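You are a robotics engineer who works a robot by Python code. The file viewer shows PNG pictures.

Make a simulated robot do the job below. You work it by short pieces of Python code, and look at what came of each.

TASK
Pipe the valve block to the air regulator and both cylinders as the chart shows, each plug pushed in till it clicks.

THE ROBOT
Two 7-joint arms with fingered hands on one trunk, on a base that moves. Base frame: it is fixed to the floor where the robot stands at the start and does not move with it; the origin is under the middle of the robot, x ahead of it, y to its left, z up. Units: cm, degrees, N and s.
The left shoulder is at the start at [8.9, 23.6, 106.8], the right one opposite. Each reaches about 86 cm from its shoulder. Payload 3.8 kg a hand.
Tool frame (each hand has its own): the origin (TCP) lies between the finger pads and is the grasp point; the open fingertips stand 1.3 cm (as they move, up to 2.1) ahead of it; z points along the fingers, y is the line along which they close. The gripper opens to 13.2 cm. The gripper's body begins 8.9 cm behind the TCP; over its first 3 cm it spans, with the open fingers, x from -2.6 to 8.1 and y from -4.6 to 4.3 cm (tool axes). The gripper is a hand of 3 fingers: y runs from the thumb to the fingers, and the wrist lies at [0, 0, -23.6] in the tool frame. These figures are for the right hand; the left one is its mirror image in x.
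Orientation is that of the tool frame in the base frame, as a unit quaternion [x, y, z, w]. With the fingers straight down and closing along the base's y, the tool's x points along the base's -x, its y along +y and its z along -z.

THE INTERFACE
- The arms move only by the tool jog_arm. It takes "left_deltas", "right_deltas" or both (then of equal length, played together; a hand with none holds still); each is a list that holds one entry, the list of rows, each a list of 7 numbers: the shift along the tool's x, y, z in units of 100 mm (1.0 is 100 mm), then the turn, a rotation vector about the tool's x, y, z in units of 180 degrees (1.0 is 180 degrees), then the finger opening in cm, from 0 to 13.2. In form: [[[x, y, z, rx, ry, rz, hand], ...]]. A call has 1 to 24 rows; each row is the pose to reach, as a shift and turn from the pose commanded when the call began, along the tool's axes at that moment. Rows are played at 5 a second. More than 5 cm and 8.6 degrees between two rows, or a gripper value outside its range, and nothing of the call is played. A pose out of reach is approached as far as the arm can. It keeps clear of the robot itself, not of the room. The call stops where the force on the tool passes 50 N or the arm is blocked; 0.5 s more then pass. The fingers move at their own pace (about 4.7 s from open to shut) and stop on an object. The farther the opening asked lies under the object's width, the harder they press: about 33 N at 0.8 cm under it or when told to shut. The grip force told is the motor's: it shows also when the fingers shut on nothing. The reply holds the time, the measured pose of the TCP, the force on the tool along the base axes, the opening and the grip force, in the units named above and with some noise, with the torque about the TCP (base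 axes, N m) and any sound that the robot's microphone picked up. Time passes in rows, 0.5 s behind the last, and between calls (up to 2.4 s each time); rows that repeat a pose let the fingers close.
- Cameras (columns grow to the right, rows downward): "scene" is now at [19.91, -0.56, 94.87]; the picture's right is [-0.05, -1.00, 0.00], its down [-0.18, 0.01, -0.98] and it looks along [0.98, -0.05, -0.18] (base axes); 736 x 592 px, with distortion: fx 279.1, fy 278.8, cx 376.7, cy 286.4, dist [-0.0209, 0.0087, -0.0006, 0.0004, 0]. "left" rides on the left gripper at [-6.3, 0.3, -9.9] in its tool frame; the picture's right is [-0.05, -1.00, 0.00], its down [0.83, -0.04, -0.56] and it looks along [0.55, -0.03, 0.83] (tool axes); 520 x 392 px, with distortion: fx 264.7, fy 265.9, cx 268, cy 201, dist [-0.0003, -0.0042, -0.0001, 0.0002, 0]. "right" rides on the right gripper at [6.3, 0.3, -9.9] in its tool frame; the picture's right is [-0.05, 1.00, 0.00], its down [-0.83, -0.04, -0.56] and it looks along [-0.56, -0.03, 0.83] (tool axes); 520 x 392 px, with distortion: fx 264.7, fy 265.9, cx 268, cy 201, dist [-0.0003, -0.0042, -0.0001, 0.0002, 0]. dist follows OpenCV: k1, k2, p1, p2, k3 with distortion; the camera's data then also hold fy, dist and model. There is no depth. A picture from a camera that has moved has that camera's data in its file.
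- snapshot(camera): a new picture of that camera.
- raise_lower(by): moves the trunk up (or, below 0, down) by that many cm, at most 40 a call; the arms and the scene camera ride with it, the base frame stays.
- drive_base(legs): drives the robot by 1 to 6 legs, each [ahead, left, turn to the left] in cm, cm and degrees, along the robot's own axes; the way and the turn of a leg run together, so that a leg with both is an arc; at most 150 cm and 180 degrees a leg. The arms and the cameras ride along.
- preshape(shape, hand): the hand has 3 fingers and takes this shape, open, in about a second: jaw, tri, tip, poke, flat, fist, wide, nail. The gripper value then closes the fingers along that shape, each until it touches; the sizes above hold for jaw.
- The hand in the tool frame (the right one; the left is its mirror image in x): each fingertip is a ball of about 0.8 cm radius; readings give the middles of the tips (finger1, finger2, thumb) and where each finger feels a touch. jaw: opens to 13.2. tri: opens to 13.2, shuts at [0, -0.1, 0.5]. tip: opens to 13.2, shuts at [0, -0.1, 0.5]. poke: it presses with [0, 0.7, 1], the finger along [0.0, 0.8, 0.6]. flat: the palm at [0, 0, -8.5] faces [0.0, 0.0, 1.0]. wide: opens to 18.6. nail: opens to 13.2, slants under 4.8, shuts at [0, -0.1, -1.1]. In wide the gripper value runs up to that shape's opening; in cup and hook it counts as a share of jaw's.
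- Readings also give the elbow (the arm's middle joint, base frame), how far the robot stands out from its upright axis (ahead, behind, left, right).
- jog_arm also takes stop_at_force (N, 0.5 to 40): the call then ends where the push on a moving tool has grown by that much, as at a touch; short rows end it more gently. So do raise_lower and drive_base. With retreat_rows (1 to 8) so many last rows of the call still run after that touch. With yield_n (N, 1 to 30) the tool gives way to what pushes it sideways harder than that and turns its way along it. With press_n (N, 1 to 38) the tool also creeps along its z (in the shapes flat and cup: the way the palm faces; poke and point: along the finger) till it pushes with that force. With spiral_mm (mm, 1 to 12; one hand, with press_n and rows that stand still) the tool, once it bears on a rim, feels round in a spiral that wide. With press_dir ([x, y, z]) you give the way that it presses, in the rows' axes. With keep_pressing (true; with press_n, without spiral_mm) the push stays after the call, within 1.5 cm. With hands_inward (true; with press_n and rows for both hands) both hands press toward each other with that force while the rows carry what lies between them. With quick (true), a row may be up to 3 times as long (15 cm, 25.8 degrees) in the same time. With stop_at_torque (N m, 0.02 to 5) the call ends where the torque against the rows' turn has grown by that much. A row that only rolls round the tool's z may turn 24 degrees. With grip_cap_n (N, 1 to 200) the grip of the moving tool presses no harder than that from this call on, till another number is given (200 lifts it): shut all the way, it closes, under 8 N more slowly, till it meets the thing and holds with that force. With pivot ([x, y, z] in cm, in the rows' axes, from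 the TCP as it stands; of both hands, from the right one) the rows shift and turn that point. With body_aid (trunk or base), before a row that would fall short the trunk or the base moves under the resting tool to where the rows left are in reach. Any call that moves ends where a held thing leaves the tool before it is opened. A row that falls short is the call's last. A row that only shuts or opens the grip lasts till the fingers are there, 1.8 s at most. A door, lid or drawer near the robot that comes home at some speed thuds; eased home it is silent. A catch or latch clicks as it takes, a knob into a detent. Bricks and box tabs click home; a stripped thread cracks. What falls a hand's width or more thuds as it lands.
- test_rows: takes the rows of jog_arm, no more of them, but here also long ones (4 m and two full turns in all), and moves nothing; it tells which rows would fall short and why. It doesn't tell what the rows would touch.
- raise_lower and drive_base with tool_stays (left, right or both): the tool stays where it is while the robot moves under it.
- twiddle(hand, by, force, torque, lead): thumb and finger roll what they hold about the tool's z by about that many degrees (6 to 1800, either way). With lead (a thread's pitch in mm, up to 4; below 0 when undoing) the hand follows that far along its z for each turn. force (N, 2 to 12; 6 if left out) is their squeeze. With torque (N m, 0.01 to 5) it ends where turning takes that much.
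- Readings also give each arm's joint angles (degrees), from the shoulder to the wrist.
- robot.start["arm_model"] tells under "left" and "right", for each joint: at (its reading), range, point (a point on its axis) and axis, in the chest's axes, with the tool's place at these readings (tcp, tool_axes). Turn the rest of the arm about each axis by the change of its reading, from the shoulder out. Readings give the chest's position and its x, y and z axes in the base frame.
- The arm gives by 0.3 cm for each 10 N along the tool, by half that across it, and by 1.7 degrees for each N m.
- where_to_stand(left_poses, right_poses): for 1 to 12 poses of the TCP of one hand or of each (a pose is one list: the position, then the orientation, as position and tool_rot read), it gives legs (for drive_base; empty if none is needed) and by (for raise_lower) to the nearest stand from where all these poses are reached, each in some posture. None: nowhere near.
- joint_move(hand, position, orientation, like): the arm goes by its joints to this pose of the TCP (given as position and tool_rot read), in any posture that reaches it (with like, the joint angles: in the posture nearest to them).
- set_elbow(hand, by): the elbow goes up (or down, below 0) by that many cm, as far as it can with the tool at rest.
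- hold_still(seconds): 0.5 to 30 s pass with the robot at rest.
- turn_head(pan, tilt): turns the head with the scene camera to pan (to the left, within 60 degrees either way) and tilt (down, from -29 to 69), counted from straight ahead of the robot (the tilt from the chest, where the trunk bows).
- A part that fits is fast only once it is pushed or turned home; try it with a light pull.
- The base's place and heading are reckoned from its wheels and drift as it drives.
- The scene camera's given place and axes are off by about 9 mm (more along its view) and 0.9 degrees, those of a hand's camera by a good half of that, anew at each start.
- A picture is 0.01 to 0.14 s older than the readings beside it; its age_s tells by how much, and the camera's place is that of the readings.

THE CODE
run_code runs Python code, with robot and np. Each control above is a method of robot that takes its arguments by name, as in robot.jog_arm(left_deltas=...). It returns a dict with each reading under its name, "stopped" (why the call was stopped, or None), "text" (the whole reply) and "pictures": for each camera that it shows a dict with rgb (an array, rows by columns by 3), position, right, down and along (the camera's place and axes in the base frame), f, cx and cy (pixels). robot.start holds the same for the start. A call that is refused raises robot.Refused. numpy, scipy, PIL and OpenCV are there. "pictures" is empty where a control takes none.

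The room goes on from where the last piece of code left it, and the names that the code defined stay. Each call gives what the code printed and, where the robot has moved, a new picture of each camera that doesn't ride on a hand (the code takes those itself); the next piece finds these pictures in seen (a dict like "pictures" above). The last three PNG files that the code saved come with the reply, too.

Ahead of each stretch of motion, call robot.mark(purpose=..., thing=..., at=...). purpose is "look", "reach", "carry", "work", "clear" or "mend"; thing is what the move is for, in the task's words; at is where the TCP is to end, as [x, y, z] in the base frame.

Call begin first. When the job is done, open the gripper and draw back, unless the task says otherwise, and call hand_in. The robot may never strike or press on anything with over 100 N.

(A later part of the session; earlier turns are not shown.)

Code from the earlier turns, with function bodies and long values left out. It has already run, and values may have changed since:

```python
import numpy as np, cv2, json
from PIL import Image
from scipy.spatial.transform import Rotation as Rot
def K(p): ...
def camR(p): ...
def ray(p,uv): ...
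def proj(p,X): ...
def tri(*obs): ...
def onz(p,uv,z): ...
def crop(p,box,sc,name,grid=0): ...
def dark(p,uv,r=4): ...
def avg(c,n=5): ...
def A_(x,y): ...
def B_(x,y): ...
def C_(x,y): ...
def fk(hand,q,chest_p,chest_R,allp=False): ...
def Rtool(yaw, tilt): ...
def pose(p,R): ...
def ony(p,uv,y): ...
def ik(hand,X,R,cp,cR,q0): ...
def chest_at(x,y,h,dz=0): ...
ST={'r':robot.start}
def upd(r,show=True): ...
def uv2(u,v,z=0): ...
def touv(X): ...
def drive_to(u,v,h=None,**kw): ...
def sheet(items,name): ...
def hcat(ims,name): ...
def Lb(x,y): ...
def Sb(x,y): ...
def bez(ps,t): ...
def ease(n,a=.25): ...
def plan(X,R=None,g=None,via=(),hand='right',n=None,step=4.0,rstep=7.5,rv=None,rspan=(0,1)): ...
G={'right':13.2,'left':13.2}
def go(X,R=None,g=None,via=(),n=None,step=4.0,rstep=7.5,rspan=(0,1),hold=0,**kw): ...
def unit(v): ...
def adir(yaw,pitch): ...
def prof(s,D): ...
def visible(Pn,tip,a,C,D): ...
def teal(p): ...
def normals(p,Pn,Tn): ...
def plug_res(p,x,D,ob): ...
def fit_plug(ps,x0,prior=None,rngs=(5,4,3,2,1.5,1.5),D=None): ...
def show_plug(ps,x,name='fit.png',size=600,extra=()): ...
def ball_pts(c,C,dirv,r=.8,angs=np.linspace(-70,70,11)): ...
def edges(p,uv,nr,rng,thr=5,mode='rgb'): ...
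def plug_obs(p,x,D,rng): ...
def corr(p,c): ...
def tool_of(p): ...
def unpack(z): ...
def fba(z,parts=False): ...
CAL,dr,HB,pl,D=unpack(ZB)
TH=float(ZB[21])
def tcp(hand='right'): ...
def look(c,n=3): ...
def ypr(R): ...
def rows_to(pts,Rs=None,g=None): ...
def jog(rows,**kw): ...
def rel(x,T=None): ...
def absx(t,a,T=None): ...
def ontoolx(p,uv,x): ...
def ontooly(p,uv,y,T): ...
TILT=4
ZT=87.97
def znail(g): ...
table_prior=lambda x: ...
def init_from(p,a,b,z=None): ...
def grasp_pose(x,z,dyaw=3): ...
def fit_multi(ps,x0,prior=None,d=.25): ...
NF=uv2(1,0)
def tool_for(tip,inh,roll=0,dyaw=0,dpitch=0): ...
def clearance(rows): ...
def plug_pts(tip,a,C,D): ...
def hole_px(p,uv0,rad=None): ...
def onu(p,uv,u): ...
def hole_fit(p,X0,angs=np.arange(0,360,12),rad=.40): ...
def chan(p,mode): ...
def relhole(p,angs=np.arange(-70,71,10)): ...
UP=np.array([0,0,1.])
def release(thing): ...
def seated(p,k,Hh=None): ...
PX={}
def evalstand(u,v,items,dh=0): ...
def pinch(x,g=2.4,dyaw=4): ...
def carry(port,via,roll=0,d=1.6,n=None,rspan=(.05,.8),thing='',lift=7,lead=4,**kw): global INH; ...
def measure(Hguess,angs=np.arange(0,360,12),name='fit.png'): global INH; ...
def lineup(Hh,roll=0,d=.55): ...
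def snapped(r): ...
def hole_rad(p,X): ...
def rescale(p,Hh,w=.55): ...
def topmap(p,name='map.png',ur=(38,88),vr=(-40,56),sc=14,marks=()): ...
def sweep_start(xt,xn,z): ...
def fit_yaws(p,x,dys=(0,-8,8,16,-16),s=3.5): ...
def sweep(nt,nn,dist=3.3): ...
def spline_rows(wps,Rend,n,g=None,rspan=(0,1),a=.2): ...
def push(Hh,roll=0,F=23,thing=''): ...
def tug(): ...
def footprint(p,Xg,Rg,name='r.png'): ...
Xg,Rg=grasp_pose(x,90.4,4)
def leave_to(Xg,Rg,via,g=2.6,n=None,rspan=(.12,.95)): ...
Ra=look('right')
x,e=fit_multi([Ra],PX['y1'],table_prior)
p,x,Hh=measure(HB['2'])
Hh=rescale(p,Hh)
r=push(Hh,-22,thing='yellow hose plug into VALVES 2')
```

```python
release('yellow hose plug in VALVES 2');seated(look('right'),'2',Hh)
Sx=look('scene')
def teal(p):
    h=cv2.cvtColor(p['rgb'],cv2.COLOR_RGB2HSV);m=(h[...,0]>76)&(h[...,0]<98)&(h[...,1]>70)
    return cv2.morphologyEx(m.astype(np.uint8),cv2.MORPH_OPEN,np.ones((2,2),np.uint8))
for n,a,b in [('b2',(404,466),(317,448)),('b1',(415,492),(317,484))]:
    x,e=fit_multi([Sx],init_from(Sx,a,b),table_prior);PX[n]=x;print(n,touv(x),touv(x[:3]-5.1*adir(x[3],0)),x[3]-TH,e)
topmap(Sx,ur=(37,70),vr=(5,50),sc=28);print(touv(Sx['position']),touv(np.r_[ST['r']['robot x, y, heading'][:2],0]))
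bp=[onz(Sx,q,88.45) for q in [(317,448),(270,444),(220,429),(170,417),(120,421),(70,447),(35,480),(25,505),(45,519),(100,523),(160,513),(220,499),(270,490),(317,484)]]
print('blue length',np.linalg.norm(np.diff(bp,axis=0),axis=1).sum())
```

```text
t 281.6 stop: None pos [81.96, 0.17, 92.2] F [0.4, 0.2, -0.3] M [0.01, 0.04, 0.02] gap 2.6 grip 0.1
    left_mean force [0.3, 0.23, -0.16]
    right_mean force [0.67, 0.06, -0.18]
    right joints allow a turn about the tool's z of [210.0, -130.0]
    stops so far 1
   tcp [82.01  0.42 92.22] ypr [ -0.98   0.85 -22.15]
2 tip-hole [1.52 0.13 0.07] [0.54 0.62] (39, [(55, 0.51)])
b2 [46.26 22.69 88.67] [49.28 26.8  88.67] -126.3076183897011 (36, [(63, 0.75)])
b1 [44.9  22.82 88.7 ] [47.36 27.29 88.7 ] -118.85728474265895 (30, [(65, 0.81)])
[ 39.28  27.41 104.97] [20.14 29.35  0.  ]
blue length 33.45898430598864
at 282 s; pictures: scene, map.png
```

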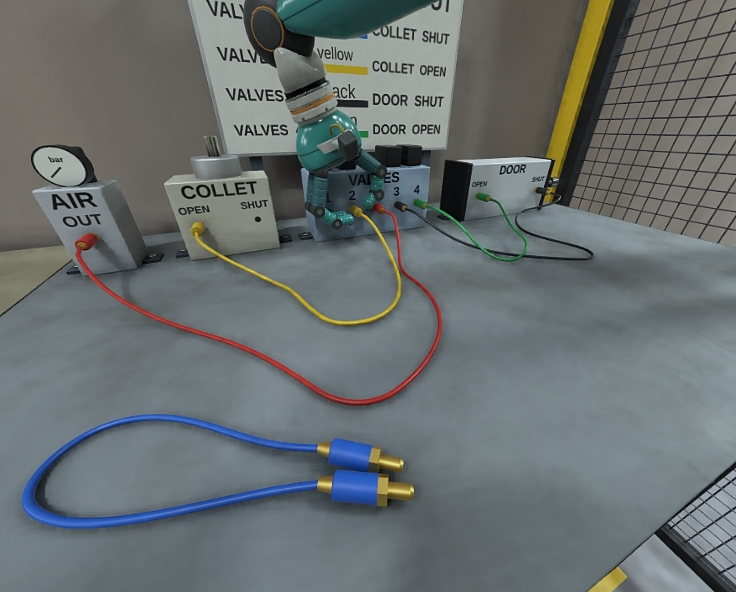

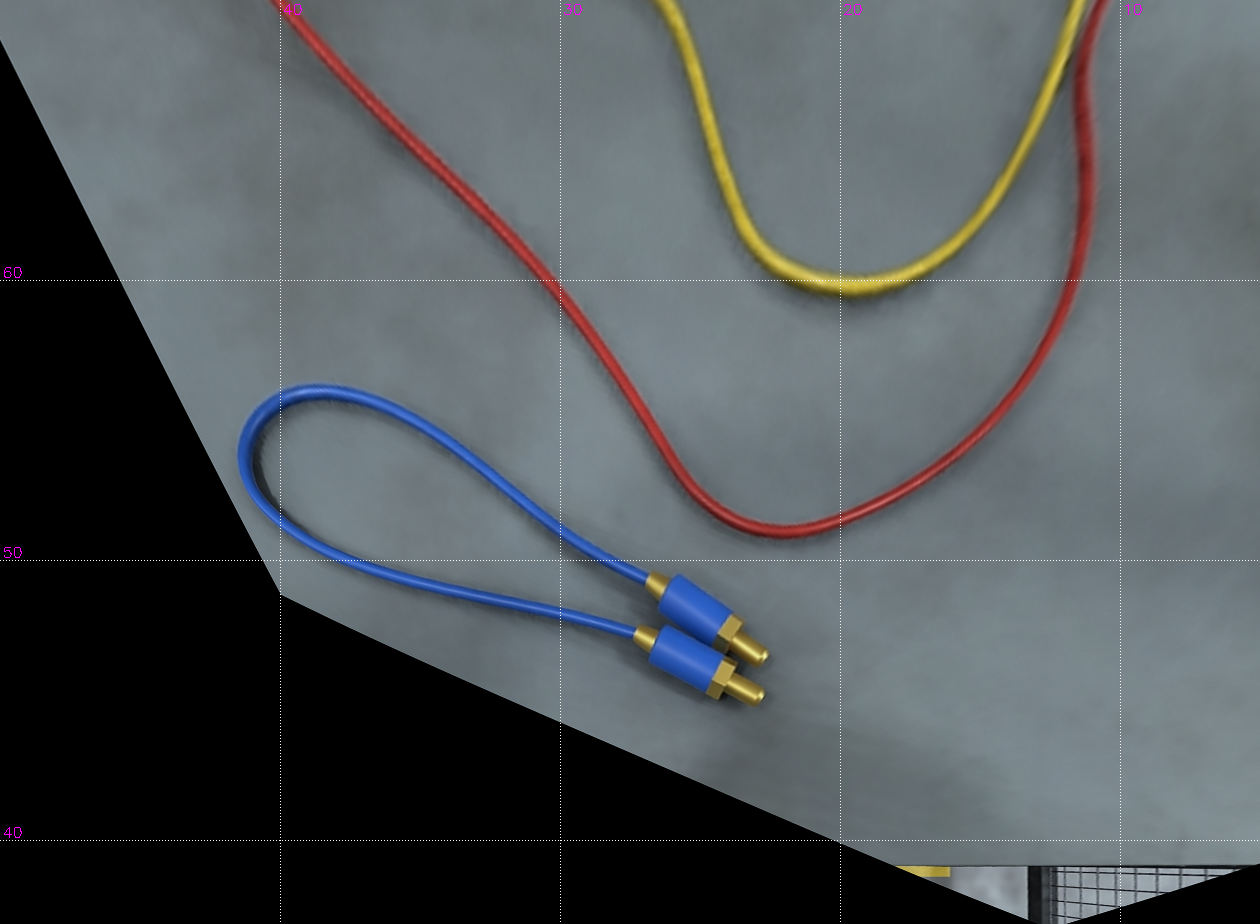

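```python
def groove_pose(z):
    yaw=PX['b1'][3]-2;a=adir(yaw,0);Rg=Rot.from_rotvec(a*np.radians(3)).as_matrix()@Rtool(yaw,TILT)
    g1=PX['b1'][:3]-3.6*adir(PX['b1'][3],0);a2=adir(PX['b2'][3],0);g2=PX['b2'][:3]+a2*((g1-PX['b2'][:3])@a)/(a2@a)
    B=(g1+g2)/2-Rg@np.array([0,-4.37,.3]);B[2]=z;print('sep',np.linalg.norm(g1-g2),'s on b2',np.linalg.norm(g2-PX['b2'][:3]));return B,Rg
B,Rg=groove_pose(91.8);print(touv(B))
robot.mark(purpose='reach',thing='blue hose plug',at=B.tolist())
r=jog(leave_to(B,Rg,[uv2(70,17,101),B+[0,0,7]+3*NF],g=7.0,n=22,rspan=(.13,.99)));print(r['right_joint angles'],r['right_fingertips'])
Ra=look('right');Sx=look('scene')
for n in('b1','b2'):
    x,e=fit_multi([Ra],PX[n],table_prior);print(n,touv(x),x[3]-TH,e,touv(x-PX[n]),rel(x));show_plug([Ra],x,n+'.png',500)
Image.fromarray(Ra['rgb']).resize((1040,784),Image.BICUBIC).save('r.png')
```

```text
sep 1.6428809495042678 s on b2 3.0216260197764675
[51.09 23.34 91.8 ]
Traceback (most recent call last):
  File "code77", line 8, in <module>
    r=jog(leave_to(B,Rg,[uv2(70,17,101),B+[0,0,7]+3*NF],g=7.0,n=22,rspan=(.13,.99)));print(r['right_joint angles'],r['right_fingertips'])
          ~~~~~~~~^^^^^^^^^^^^^^^^^^^^^^^^^^^^^^^^^^^^^^^^^^^^^^^^^^^^^^^^^^^^^^^^^
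  File "code73", line 6, in leave_to
    c=clearance(rows);tx=robot.test_rows(right_deltas=[rows])['text'];print(len(rows),'clear',c[:7,3:].T,tx.split('\n')[0])
                         ~~~~~~~~~~~~~~~^^^^^^^^^^^^^^^^^^^^^
Refused: the rows must be a list of 1 to 24 entries
at 282 s; pictures: none, as the robot has not moved
```

```python
def plan(X,R=None,g=None,via=(),hand='right',n=None,step=4.0,rstep=7.5,rv=None,rspan=(0,1)):
    p0,R0_=tcp(hand);R=R0_ if R is None else R
    ps=[p0,*via,X];tt=np.linspace(0,1,200);c=np.array([bez(ps,t) for t in tt]);L=np.r_[0,np.cumsum(np.linalg.norm(np.diff(c,axis=0),axis=1))]+tt*1e-9
    w=Rot.from_matrix(R0_.T@R).as_rotvec() if rv is None else rv
    m=max(L[-1]/step,np.degrees(np.linalg.norm(w))/rstep/(rspan[1]-rspan[0]));a=min(.25,1-m/24-1e-6);assert a>.04,m
    n=max(n or 1,int(np.ceil(m/(1-a))));rows=[]
    for e in ease(n,a):
        p=bez(ps,np.interp(e*L[-1],L,tt));f=np.clip((e-rspan[0])/(rspan[1]-rspan[0]),0,1)
        rows.append([*map(float,R0_.T@(p-p0)/10),*map(float,w*f/np.pi),float(G[hand] if g is None else g)])
    return rows
r=jog(leave_to(B,Rg,[uv2(70,17,101),B+[0,0,7]+3*NF],g=7.0,n=22,rspan=(.15,.99)));print(r['right_joint angles'],r['right_fingertips'])
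Ra=look('right');Sx=look('scene')
for n in('b1','b2'):
    x,e=fit_multi([Ra],PX[n],table_prior);print(n,touv(x),x[3]-TH,e,touv(x-PX[n]),rel(x));show_plug([Ra],x,n+'.png',500)
Image.fromarray(Ra['rgb']).resize((1040,784),Image.BICUBIC).save('r.png')
```

```text
24 clear [[-0.53 -0.4  -0.09  0.53  1.6   3.44  4.75]
 [ 3.39  3.89  4.69  5.72  6.84  7.85  8.6 ]] every row is in reach
t 286.8 stop: None pos [54.02, 15.51, 91.88] F [-0.1, -0.8, -0.1] M [0.03, -0.01, 0.02] gap 7.04 grip 0.1
    right joints allow a turn about the tool's z of [30.0, -310.0]
    stops so far 1
   tcp [54.11 15.6  91.72] ypr [-129.69    3.97    3.19]
[104.8, 55.1, -93.1, 135.2, 90.3, -75.5, 143.4] [[1.24, 4.19, 0.41], [-1.25, 4.27, 0.46], [-0.01, -4.38, 0.29]]
b1 [44.75 22.86 88.69] -118.23653978122275 (31, [(49, 0.57)]) [-0.15  0.04 -0.01] (array([-3.62, -5.38,  2.99]), array([-1.  ,  0.05,  0.05]))
b2 [46.11 22.75 88.7 ] -125.35719918016977 (46, [(68, 0.57)]) [-0.15  0.05  0.03] (array([-3.02, -4.17,  3.01]), array([-1.  , -0.08,  0.04]))
at 287 s; pictures: scene, b1.png, b2.png, r.png
```

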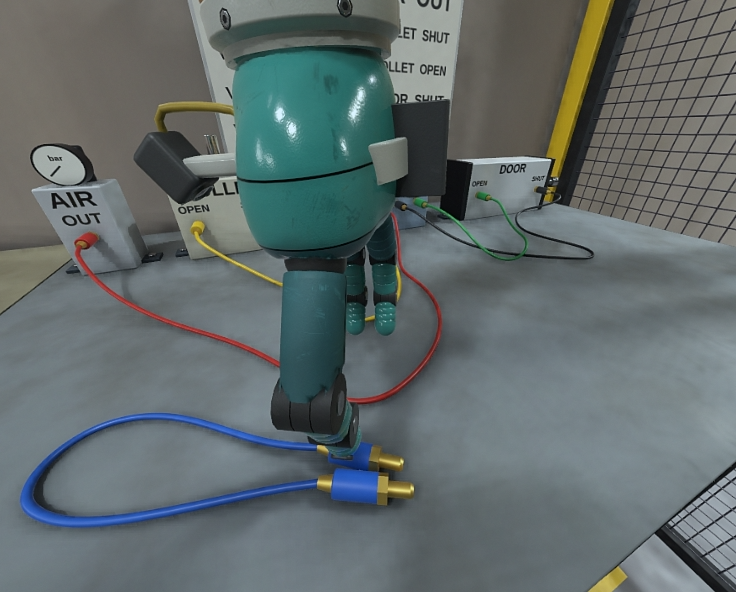

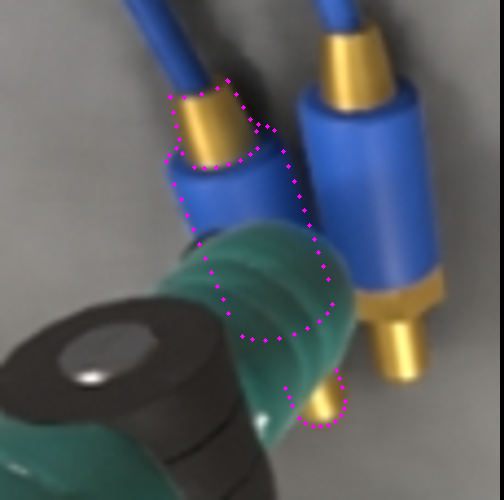

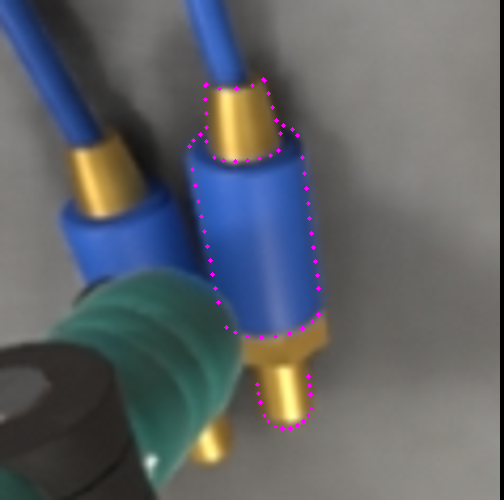

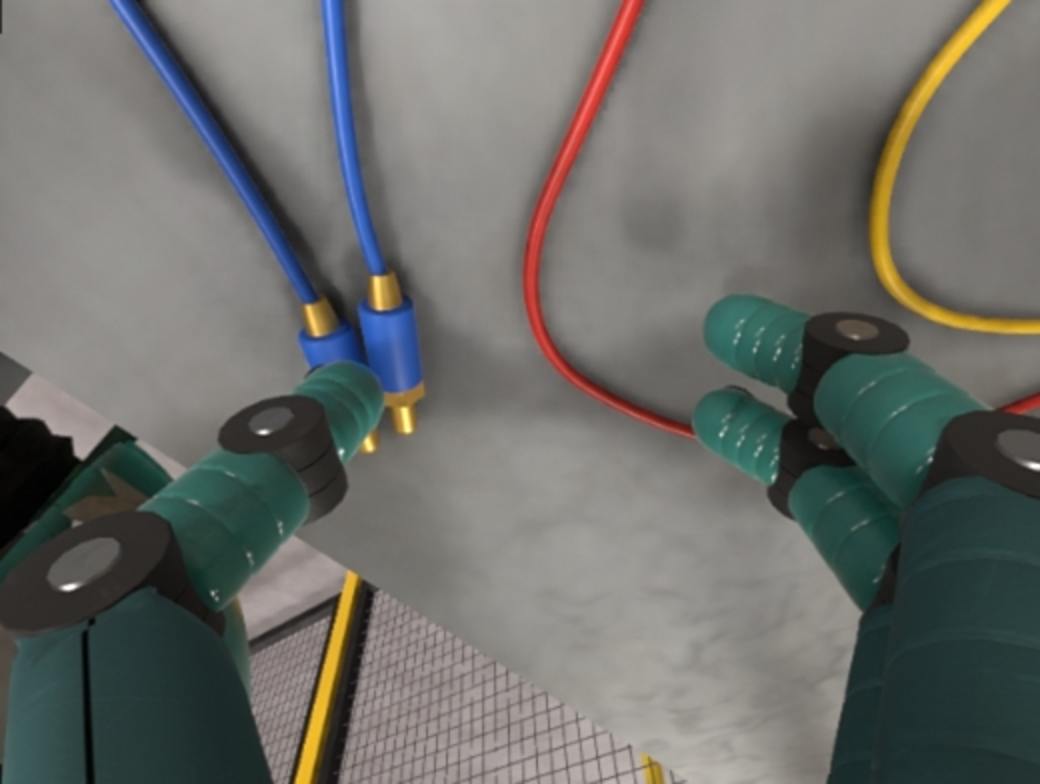

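```python
for n in('b1','b2'):PX[n]=fit_multi([Ra],PX[n],table_prior)[0]
B,Rg=groove_pose(90.7)
r=jog(plan(B,Rg,7.0,n=3)+rows_to([[B[0],B[1],z] for z in np.arange(90.58,89.7,-.12)],Rg,7.0),stop_at_force=2.5)
Ra=look('right');Sx=look('scene')
for n in('b1','b2'):
    x,e=fit_multi([Ra],PX[n],table_prior);print(n,touv(x),x[3]-TH,e,touv(x-PX[n]),rel(x))
sheet([(Ra,(110,120,260,270),5),(Sx,(270,390,440,540),5)],'a.png')
```

```text
sep 1.6178656153037758 s on b2 3.019990780412528
t 288.3 stop: stopped in row 5 (right hand): the force on the tool changed by as much as was asked; the commanded pose now lies on the row's line, as far along as the tool got pos [53.71, 15.65, 90.76] F [0.1, 0.6, -0.3] M [0.01, 0.02, 0.0] gap 7.03 grip 0.1
    right_touch [None, None, [0.5, -4.88, 1.3]]
    right joints allow a turn about the tool's z of [30.0, -310.0]
    stops so far 1
    stopped in row 5 (right hand) the force on the tool changed by as much as was asked; the commanded pose now lies on the row's line, as far along as the tool got
   tcp [53.89 15.68 90.74] ypr [-129.11    3.92    2.52]
b1 [44.8  22.83 88.72] -117.93531563091051 (32, [(50, 0.63)]) [ 0.04 -0.03  0.02] (array([-3.57, -5.07,  2.05]), array([-1.  ,  0.04,  0.04]))
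b2 [46.14 22.73 88.73] -125.44812729204415 (45, [(68, 0.64)]) [ 0.04 -0.02  0.03] (array([-2.98, -3.85,  2.05]), array([-1.  , -0.09,  0.04]))
at 288 s; pictures: scene, a.png
```

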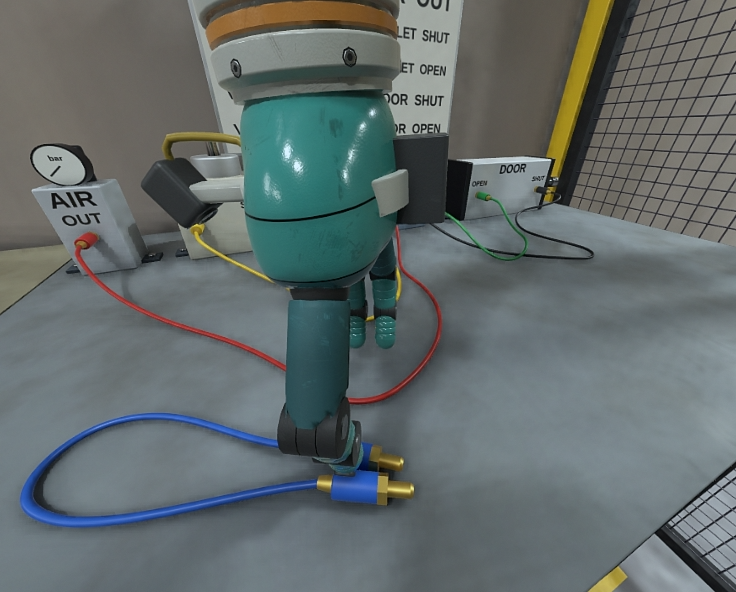

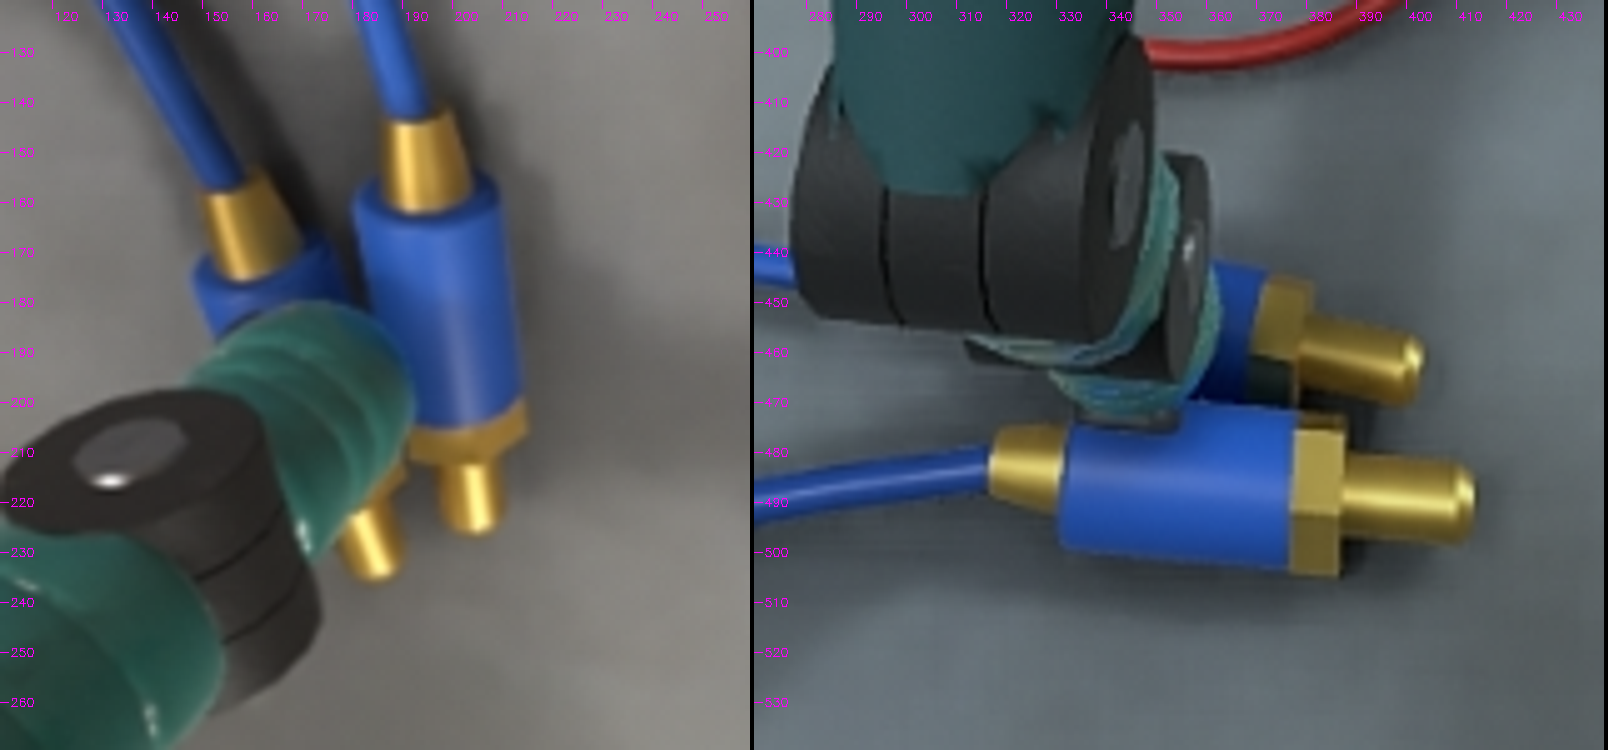

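```python
X,R=tcp();yv=unit(R[:,1]*[1,1,0])
pts=[X+.22*yv-.05*UP,X+.27*yv-.24*UP]+[X+(.27-t)*yv-(.24+min(.55,t*.46))*UP for t in 4.15*ease(11)]
rows=rows_to(pts);tx=robot.test_rows(right_deltas=[rows])['text'];print(tx);assert 'every row' in tx
r=jog(rows,stop_at_force=7)
Ra=look('right');Sx=look('scene')
x,e=fit_multi([Ra],PX['b2'],table_prior);print(touv(x),x[3]-TH,e,touv(x-PX['b2']),rel(x))
footprint(Ra,*grasp_pose(x,87.8,4))
```

```text
every row is in reach
right fingertips at the last pose, as now bent (base frame): [[54.8, 16.2, 89.7], [53.3, 14.4, 89.9], [47.3, 20.8, 89.5]]
t 291.1 stop: None pos [50.65, 17.96, 90.08] F [0.4, 0.6, -0.5] M [0.04, -0.01, -0.01] gap 7.03 grip 0.1
    right joints allow a turn about the tool's z of [20.0, -320.0]
    stops so far 1
   tcp [50.79 18.07 90.01] ypr [-129.16    3.96    2.5 ]
[45.95 23.17 88.81] -125.3872022758105 (13, [(27, 0.9)]) [-0.16  0.42  0.1 ] (array([-2.65, -0.3 ,  1.38]), array([-1.  , -0.08,  0.04]))
at 293 s; pictures: scene, r.png
```

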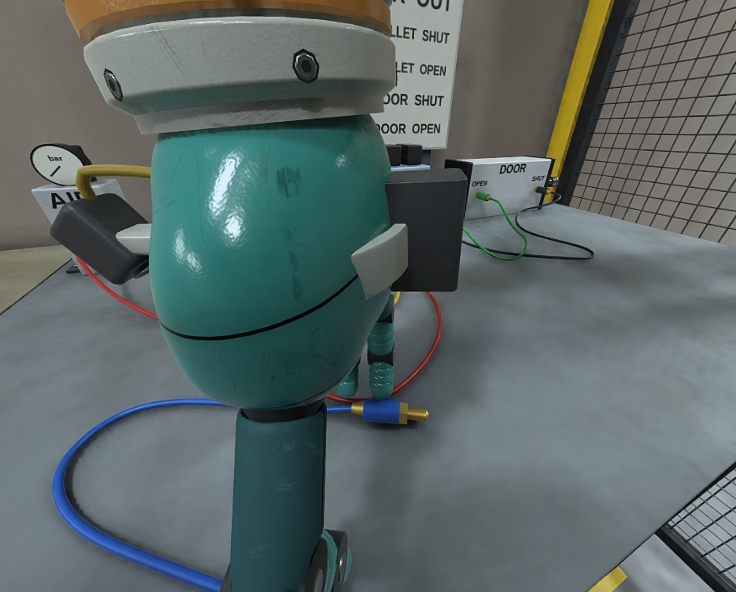

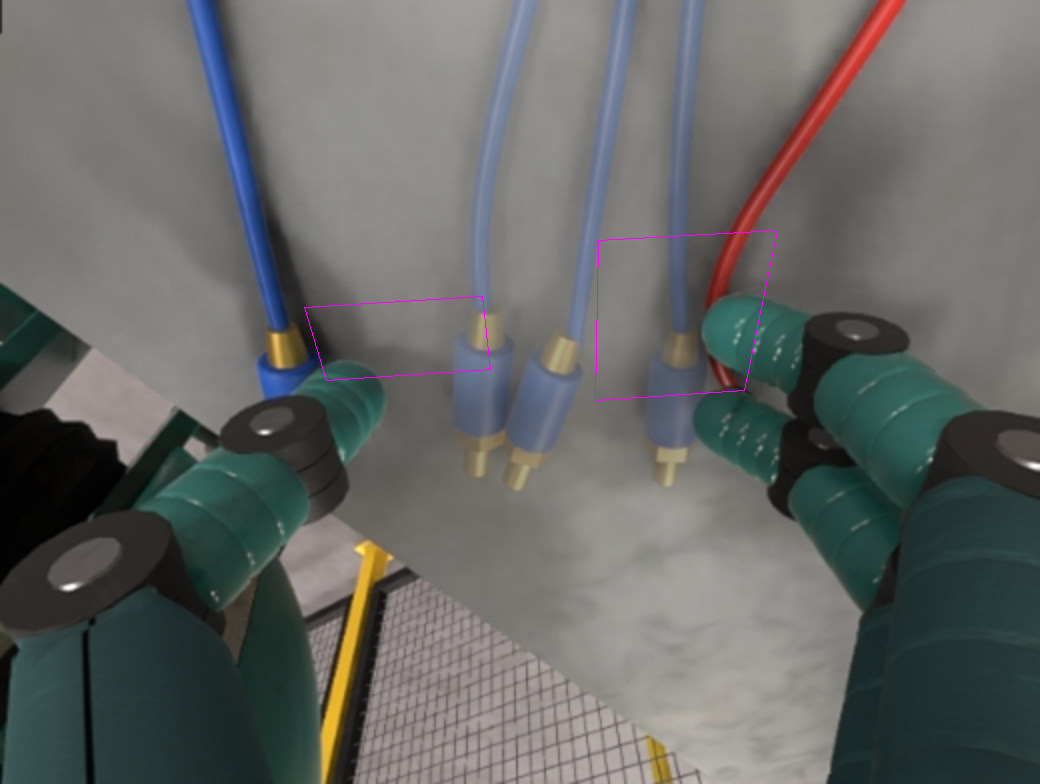

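```python
Ra=look('right');Sx=look('scene')
Image.fromarray(Ra['rgb']).resize((1040,784),Image.BICUBIC).save('r.png')
for n,a,b in [('b2',(333,243),(340,166)),('b1',(160,240),(140,165))]:
    x,e=fit_yaws(Ra,init_from(Ra,a,b),s=5);print(n,touv(x),touv(x[:3]-5.1*adir(x[3],0)),x[3]-TH,e,rel(x));PX[n]=x;show_plug([Ra],x,n+'.png',500)
print(touv(tcp()[0]))
```

```text
b2 [48.22 19.87 88.79] [50.82 24.25 88.79] -120.66608230334873 (40, [(69, 0.76)]) (array([-4.33,  3.33,  1.67]), array([-1.  , -0.  ,  0.05]))
b1 [40.09 25.63 88.77] [43.37 29.54 88.77] -130.030931119612 (21, [(42, 0.87)]) (array([-3.51, -6.59,  1.21]), array([-0.99, -0.16,  0.03]))
[47.55 25.41 90.01]
at 293 s; pictures: r.png, b2.png, b1.png
```

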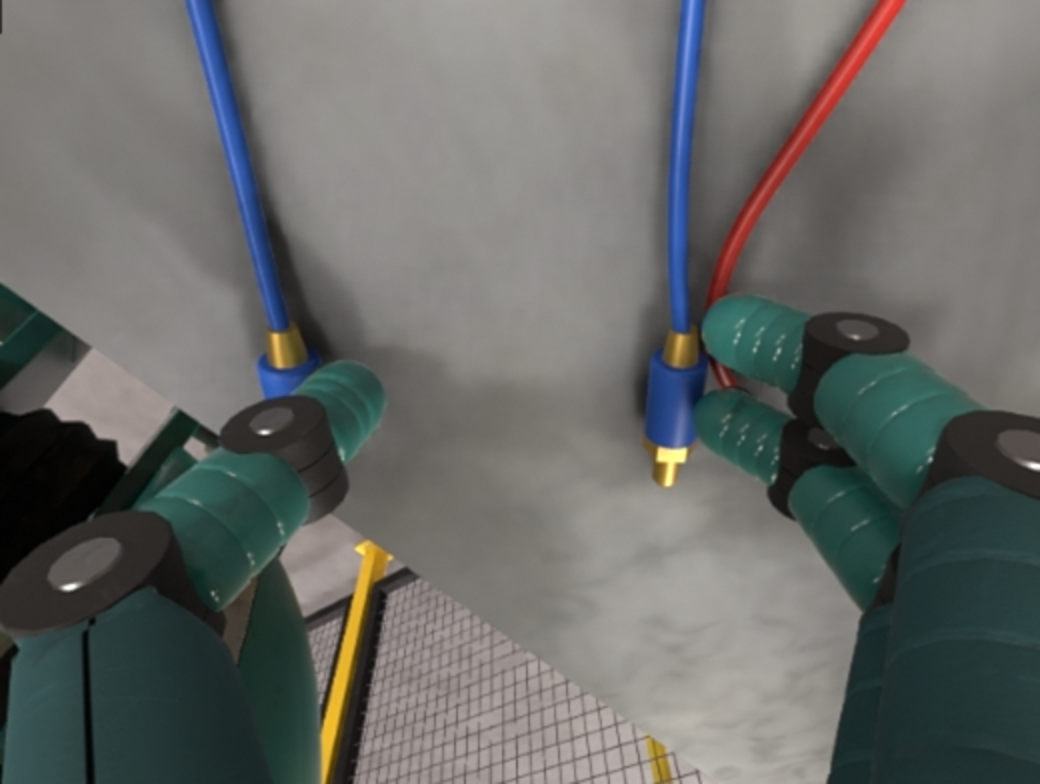

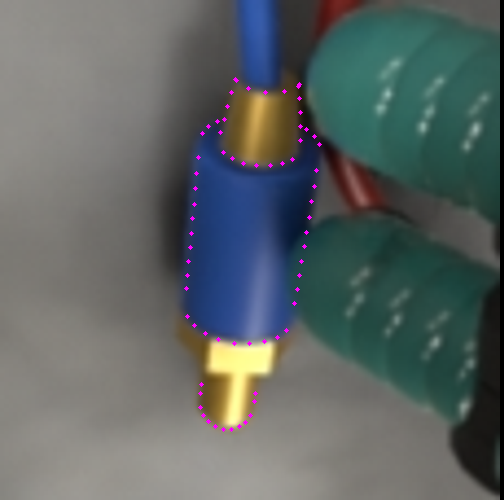

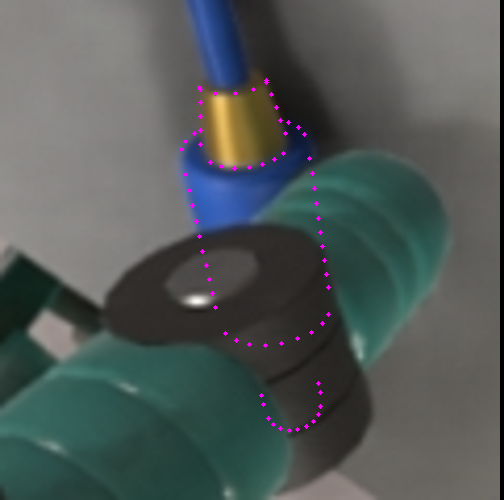

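```python
X,R=tcp();print([R.T@(onz(Ra,np.array(q)/2,88.35)-X) for q in [(745,225),(722,275),(712,320),(716,360),(728,385)]])
FB=np.array([1.24,4.22,.42]);F0=X+R@FB;yv=unit(R[:,1]*[1,1,0]);av=adir(ypr(R)[0],0)
def Rroll(d):return Rot.from_rotvec(av*np.radians(d)).as_matrix()@R
steps=[(0,.03,-3),(-.05,.05,-7),(-.25,.05,-10.5),(-.55,.03,-11.5),(-.85,-.02,-11.5),(-1.05,-.15,-11.5),(-1.1,-.3,-11.5)]+[(-1.1,z,-11.5) for z in np.arange(-.42,-1.2,-.12)]
rows=rows_to([F0+y*yv+z*UP-Rroll(d)@FB for y,z,d in steps],[Rroll(d) for y,z,d in steps])
tx=robot.test_rows(right_deltas=[rows])['text'];print(tx);assert 'every row' in tx
robot.mark(purpose='reach',thing='blue hose plug',at=grasp_pose(PX['b2'],87.8)[0].tolist())
r=jog(rows,stop_at_force=3)
X,R=tcp();print('finger ball height',(X+R@FB)[2]-ZT)
Ra=look('right',1);Image.fromarray(Ra['rgb']).resize((1040,784),Image.BICUBIC).save('r.png')
```

```text
[array([2.95, 4.49, 1.66]), array([1.85, 4.18, 1.72]), array([0.71, 4.12, 1.8 ]), array([-0.45,  4.4 ,  1.89]), array([-1.26,  4.84,  1.97])]
every row is in reach
right fingertips at the last pose, as now bent (base frame): [[54.0, 16.9, 88.6], [52.5, 15.0, 88.7], [46.6, 21.4, 90.1]]
t 294.9 stop: stopped in row 7 (right hand): the force on the tool changed by as much as was asked; the commanded pose now lies on the row's line, as far along as the tool got pos [50.26, 18.49, 90.87] F [0.7, -0.2, 1.9] M [-0.12, -0.1, 0.02] gap 7.05 grip 0.0
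    right_touch [None, [-0.88, 4.26, 1.22], None]
    right joints allow a turn about the tool's z of [30.0, -310.0]
    stops so far 1
    stopped in row 7 (right hand) the force on the tool changed by as much as was asked; the commanded pose now lies on the row's line, as far along as the tool got
   tcp [50.26 18.61 90.85] ypr [-128.31    3.83   -8.59]
finger ball height 1.7523459832326722
at 295 s; pictures: scene, r.png
```

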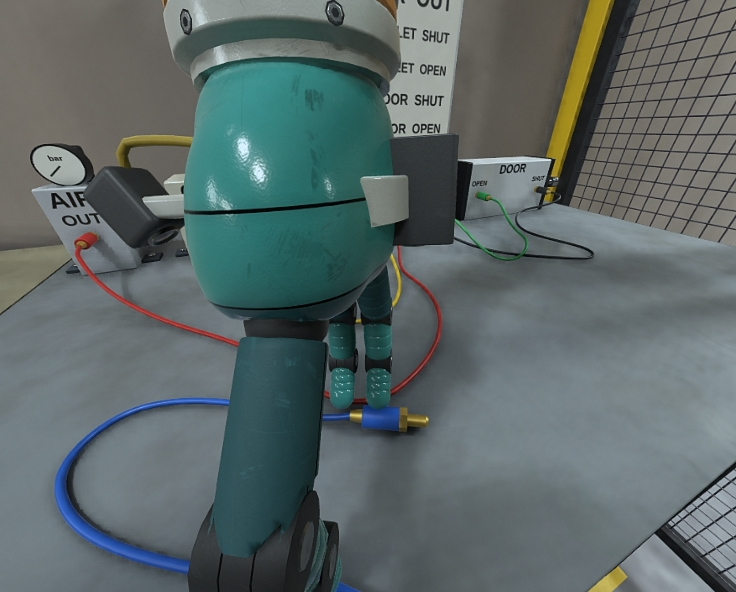

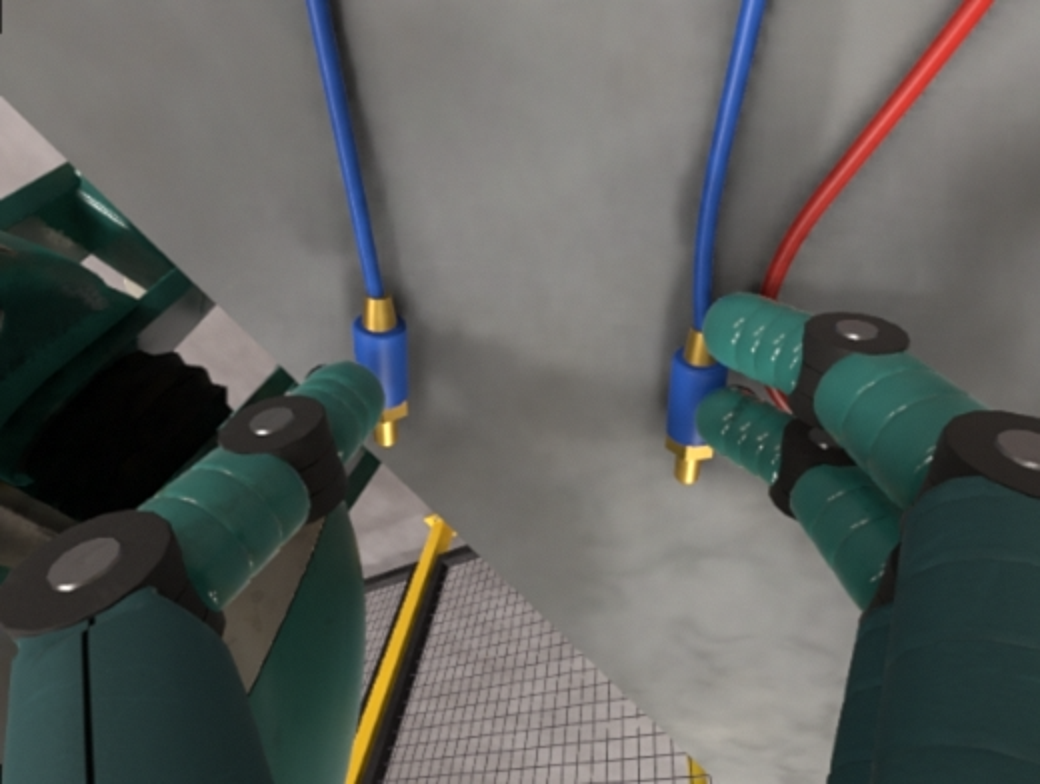

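```python
Ra=look('right');Sx=look('scene');X,R=tcp()
for n,a,b in [('b2',(343,241),(349,165)),('b1',(193,223),(188,149))]:
    x,e=fit_yaws(Ra,init_from(Ra,a,b),s=5);print(n,touv(x),touv(x[:3]-5.1*adir(x[3],0)),x[3]-TH,e,rel(x));PX[n]=x
o=PX['b2'][:3];a=adir(PX['b2'][3],0);yb=np.cross(UP,a)
def loc(Q):return np.array([-(Q-o)@a,(Q-o)@yb,Q[2]-ZT])
print('red',[loc(onz(Ra,np.array(q)/2,88.2)) for q in [(810,220),(785,255),(770,290),(775,390),(785,405)]])
x2,e=fit_multi([Sx],PX['b2'],table_prior);d=PX['b2'][:3]-x2[:3];print(e,d)
print('red scene',[loc(onz(Sx,q,88.2)+d) for q in [(327,395),(360,402),(395,393)]])
print('balls',[loc(X+R@np.array(t)) for t in ST['r']['right_fingertips']],'touch',loc(X+R@np.array(ST['r']['right_touch'][1])),'nails',[loc(X+R@(np.array(t)+[0,-.1,1.0])) for t in ST['r']['right_fingertips'][:2]])
sheet([(Ra,(310,110,440,260),5),(Sx,(300,340,450,460),6)],'a.png')
```

```text
b2 [47.89 20.06 88.75] [50.38 24.51 88.75] -119.15667895619714 (32, [(49, 0.63)]) (array([-4.41,  4.02,  1.82]), array([-1.  ,  0.02,  0.04]))
b1 [40.51 25.31 88.72] [43.84 29.17 88.72] -130.81427144560254 (43, [(60, 0.53)]) (array([-3.51, -4.9 ,  3.14]), array([-0.98, -0.18,  0.07]))
red [array([7.38, 1.93, 0.23]), array([6.62, 1.58, 0.23]), array([5.79, 1.42, 0.23]), array([2.95, 2.07, 0.23]), array([2.47, 2.41, 0.23])]
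(38, [(59, 0.64)]) [-0.06  0.06  0.07]
red scene [array([7.07, 1.66, 0.3 ]), array([4.64, 1.33, 0.3 ]), array([2.26, 2.33, 0.3 ])]
balls [array([5.73, 0.44, 1.77]), array([3.29, 0.6 , 1.93]), array([ 4.66, -8.03,  3.25])] touch [3.56 0.37 1.1 ] nails [array([5.66, 0.19, 0.79]), array([3.23, 0.35, 0.96])]
at 295 s; pictures: a.png
```

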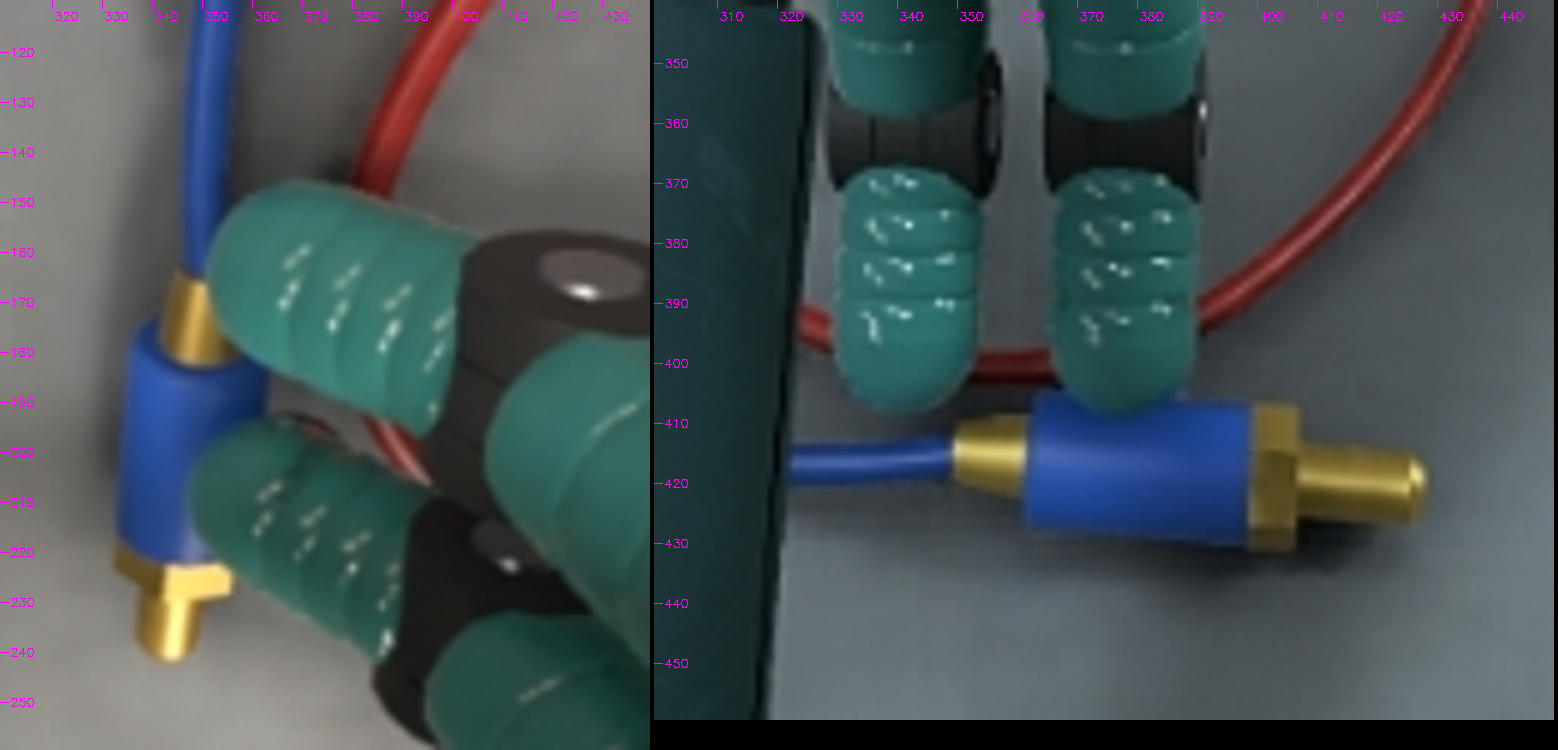

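```python
F0=X+R@FB;R0f=R.copy()
st=[(.25,.1,.05),(.5,.35,-.1),(.68,.6,-.3),(.74,.8,-.45)]+[(.75,.85,z) for z in np.arange(-.57,-1.15,-.11)]
r=jog(rows_to([X+y*yb+s*a+z*UP for y,s,z in st]),stop_at_force=3)
X,R=tcp();print('balls',[loc(X+R@np.array(t)) for t in ST['r']['right_fingertips']],'touch',[loc(X+R@np.array(t)) for t in ST['r'].get('right_touch',[]) if t])
h=(X+R@FB)[2]-ZT
if h<1.32:
    F0=X+R@FB;av=a;es=ease(10);Rs=[Rroll(7*e) for e in es]
    r=jog(rows_to([F0+4.0*e*yb+.06*min(1,e*4)*UP-Q@FB for e,Q in zip(es,Rs)],Rs),stop_at_force=8)
Ra=look('right',1);x,e=fit_yaws(Ra,PX['b2']);print(touv(x),x[3]-TH,e,rel(x));footprint(Ra,*grasp_pose(x,87.8,4))
```

```text
t 296.9 stop: stopped in row 8 (right hand): the force on the tool changed by as much as was asked; the commanded pose now lies on the row's line, as far along as the tool got pos [50.2, 17.47, 90.35] F [0.6, -0.8, 1.5] M [-0.01, -0.03, 0.03] gap 7.03 grip 0.1
    right_touch [None, [-1.1, 3.76, 0.83], None]
    right joints allow a turn about the tool's z of [30.0, -310.0]
    stops so far 1
    stopped in row 8 (right hand) the force on the tool changed by as much as was asked; the commanded pose now lies on the row's line, as far along as the tool got
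   tcp [50.34 17.41 90.36] ypr [-128.32    3.73   -8.72]
balls [array([4.83, 1.23, 1.27]), array([2.4 , 1.39, 1.43]), array([ 3.77, -7.23,  2.77])] touch [array([2.48, 0.72, 1.07])]
t 299.2 stop: None pos [53.3, 15.09, 89.95] F [-0.3, 0.3, 0.2] M [0.01, 0.02, -0.04] gap 7.02 grip 0.1
    right joints allow a turn about the tool's z of [30.0, -310.0]
    stops so far 1
   tcp [53.25 15.12 89.98] ypr [-128.91    3.63   -2.06]
[48.02 19.88 88.77] -119.4723979278194 (49, [(70, 0.5)]) (array([-3.7 , -0.51,  1.46]), array([-1.  ,  0.02,  0.04]))
at 299 s; pictures: scene, r.png
```

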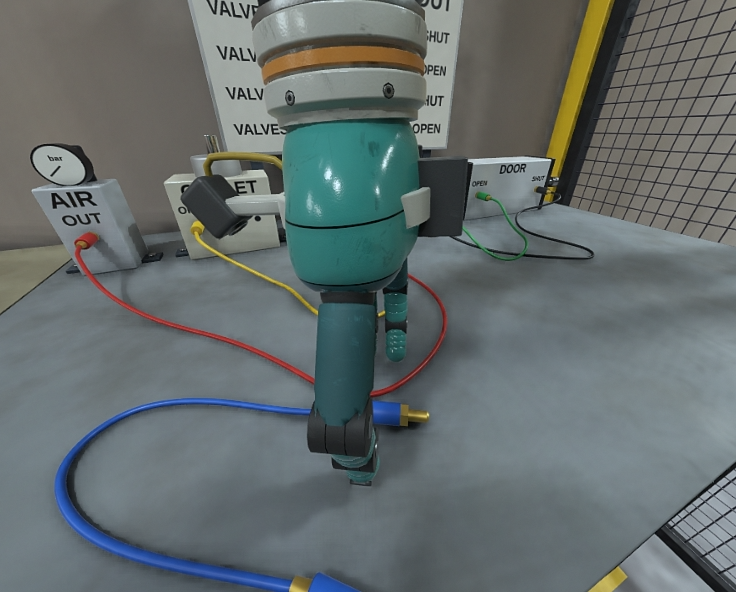

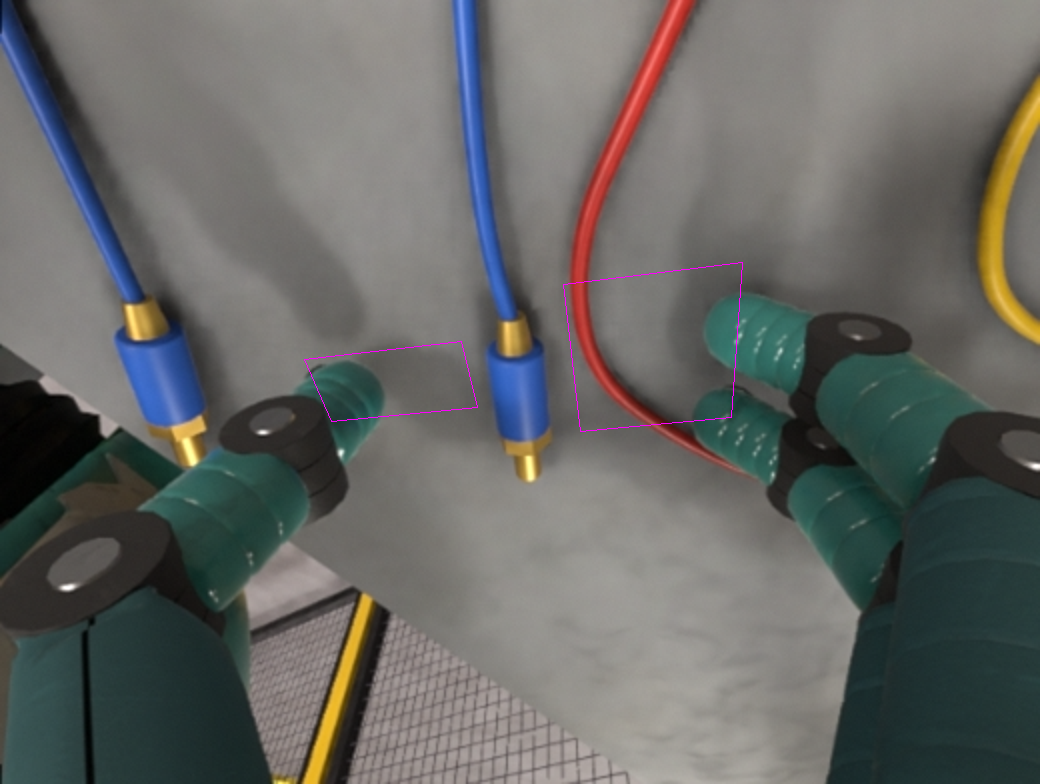

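```python
Ra=look('right');x,e=fit_yaws(Ra,PX['b2']);PX['b2']=x;o=x[:3];a=adir(x[3],0);yb=np.cross(UP,a);X,R=tcp();av=a
print('red',[loc(onz(Ra,np.array(q)/2,88.25)) for q in [(585,230),(579,280),(586,340),(610,388),(650,421)]]);print('ball',loc(X+R@FB))
def at(s,y,z):Q=o-s*a+y*yb;Q[2]=ZT+z;return Q
F0=X+R@FB;es=ease(7);Fs=[bez([F0,F0+.4*UP-yb,at(4.7,1.45,1.9),at(4.7,1.45,1.4)],e) for e in es]+[at(4.7,1.45,z) for z in np.arange(1.29,.55,-.11)]
Rs=[Rroll(-5.5*e) for e in es];Rs+=[Rs[-1]]*(len(Fs)-7)
robot.mark(purpose='mend',thing='red hose, away from the blue plug',at=at(3.4,.8,1.7).tolist())
r=jog(rows_to([F-Q@FB for F,Q in zip(Fs,Rs)],Rs),stop_at_force=3)
X,R=tcp();tl=[loc(X+R@np.array(t)) for t in ST['r'].get('right_touch',[]) if t];print('balls',[loc(X+R@np.array(t)) for t in ST['r']['right_fingertips']],'touch',tl)
h=(X+R@FB)[2]-ZT
if h<1.15:
    F0=X+R@FB;es=ease(10);Rs=[Rroll(4*e) for e in es]
    r=jog(rows_to([F0+4.0*e*yb-Q@FB for e,Q in zip(es,Rs)],Rs),press_n=2)
Ra=look('right',1);x,e=fit_yaws(Ra,PX['b2']);print(touv(x),x[3]-TH,e,rel(x));footprint(Ra,*grasp_pose(x,87.8,4))
```

```text
red [array([6.76, 1.72, 0.28]), array([5.64, 1.57, 0.28]), array([4.09, 1.7 , 0.28]), array([2.64, 2.3 , 0.28]), array([1.48, 3.38, 0.28])]
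ball [4.91 4.84 1.36]
t 302.4 stop: stopped in row 11 (right hand): the force on the tool changed by as much as was asked; the commanded pose now lies on the row's line, as far along as the tool got pos [50.47, 16.8, 90.18] F [0.4, 0.2, 1.3] M [-0.03, -0.05, -0.01] gap 7.03 grip 0.0
    right joints allow a turn about the tool's z of [30.0, -310.0]
    stops so far 1
    stopped in row 11 (right hand) the force on the tool changed by as much as was asked; the commanded pose now lies on the row's line, as far along as the tool got
   tcp [50.55 16.95 90.18] ypr [-128.63    3.85   -6.96]
balls [array([4.68, 1.49, 1.22]), array([2.17, 1.52, 1.4 ]), array([ 3.6 , -7.02,  2.46])] touch []
[48.08 19.88 88.76] -119.66310825018641 (45, [(72, 0.64)]) (array([-3.39,  2.9 ,  1.31]), array([-1.  ,  0.01,  0.04]))
at 302 s; pictures: scene, r.png
```

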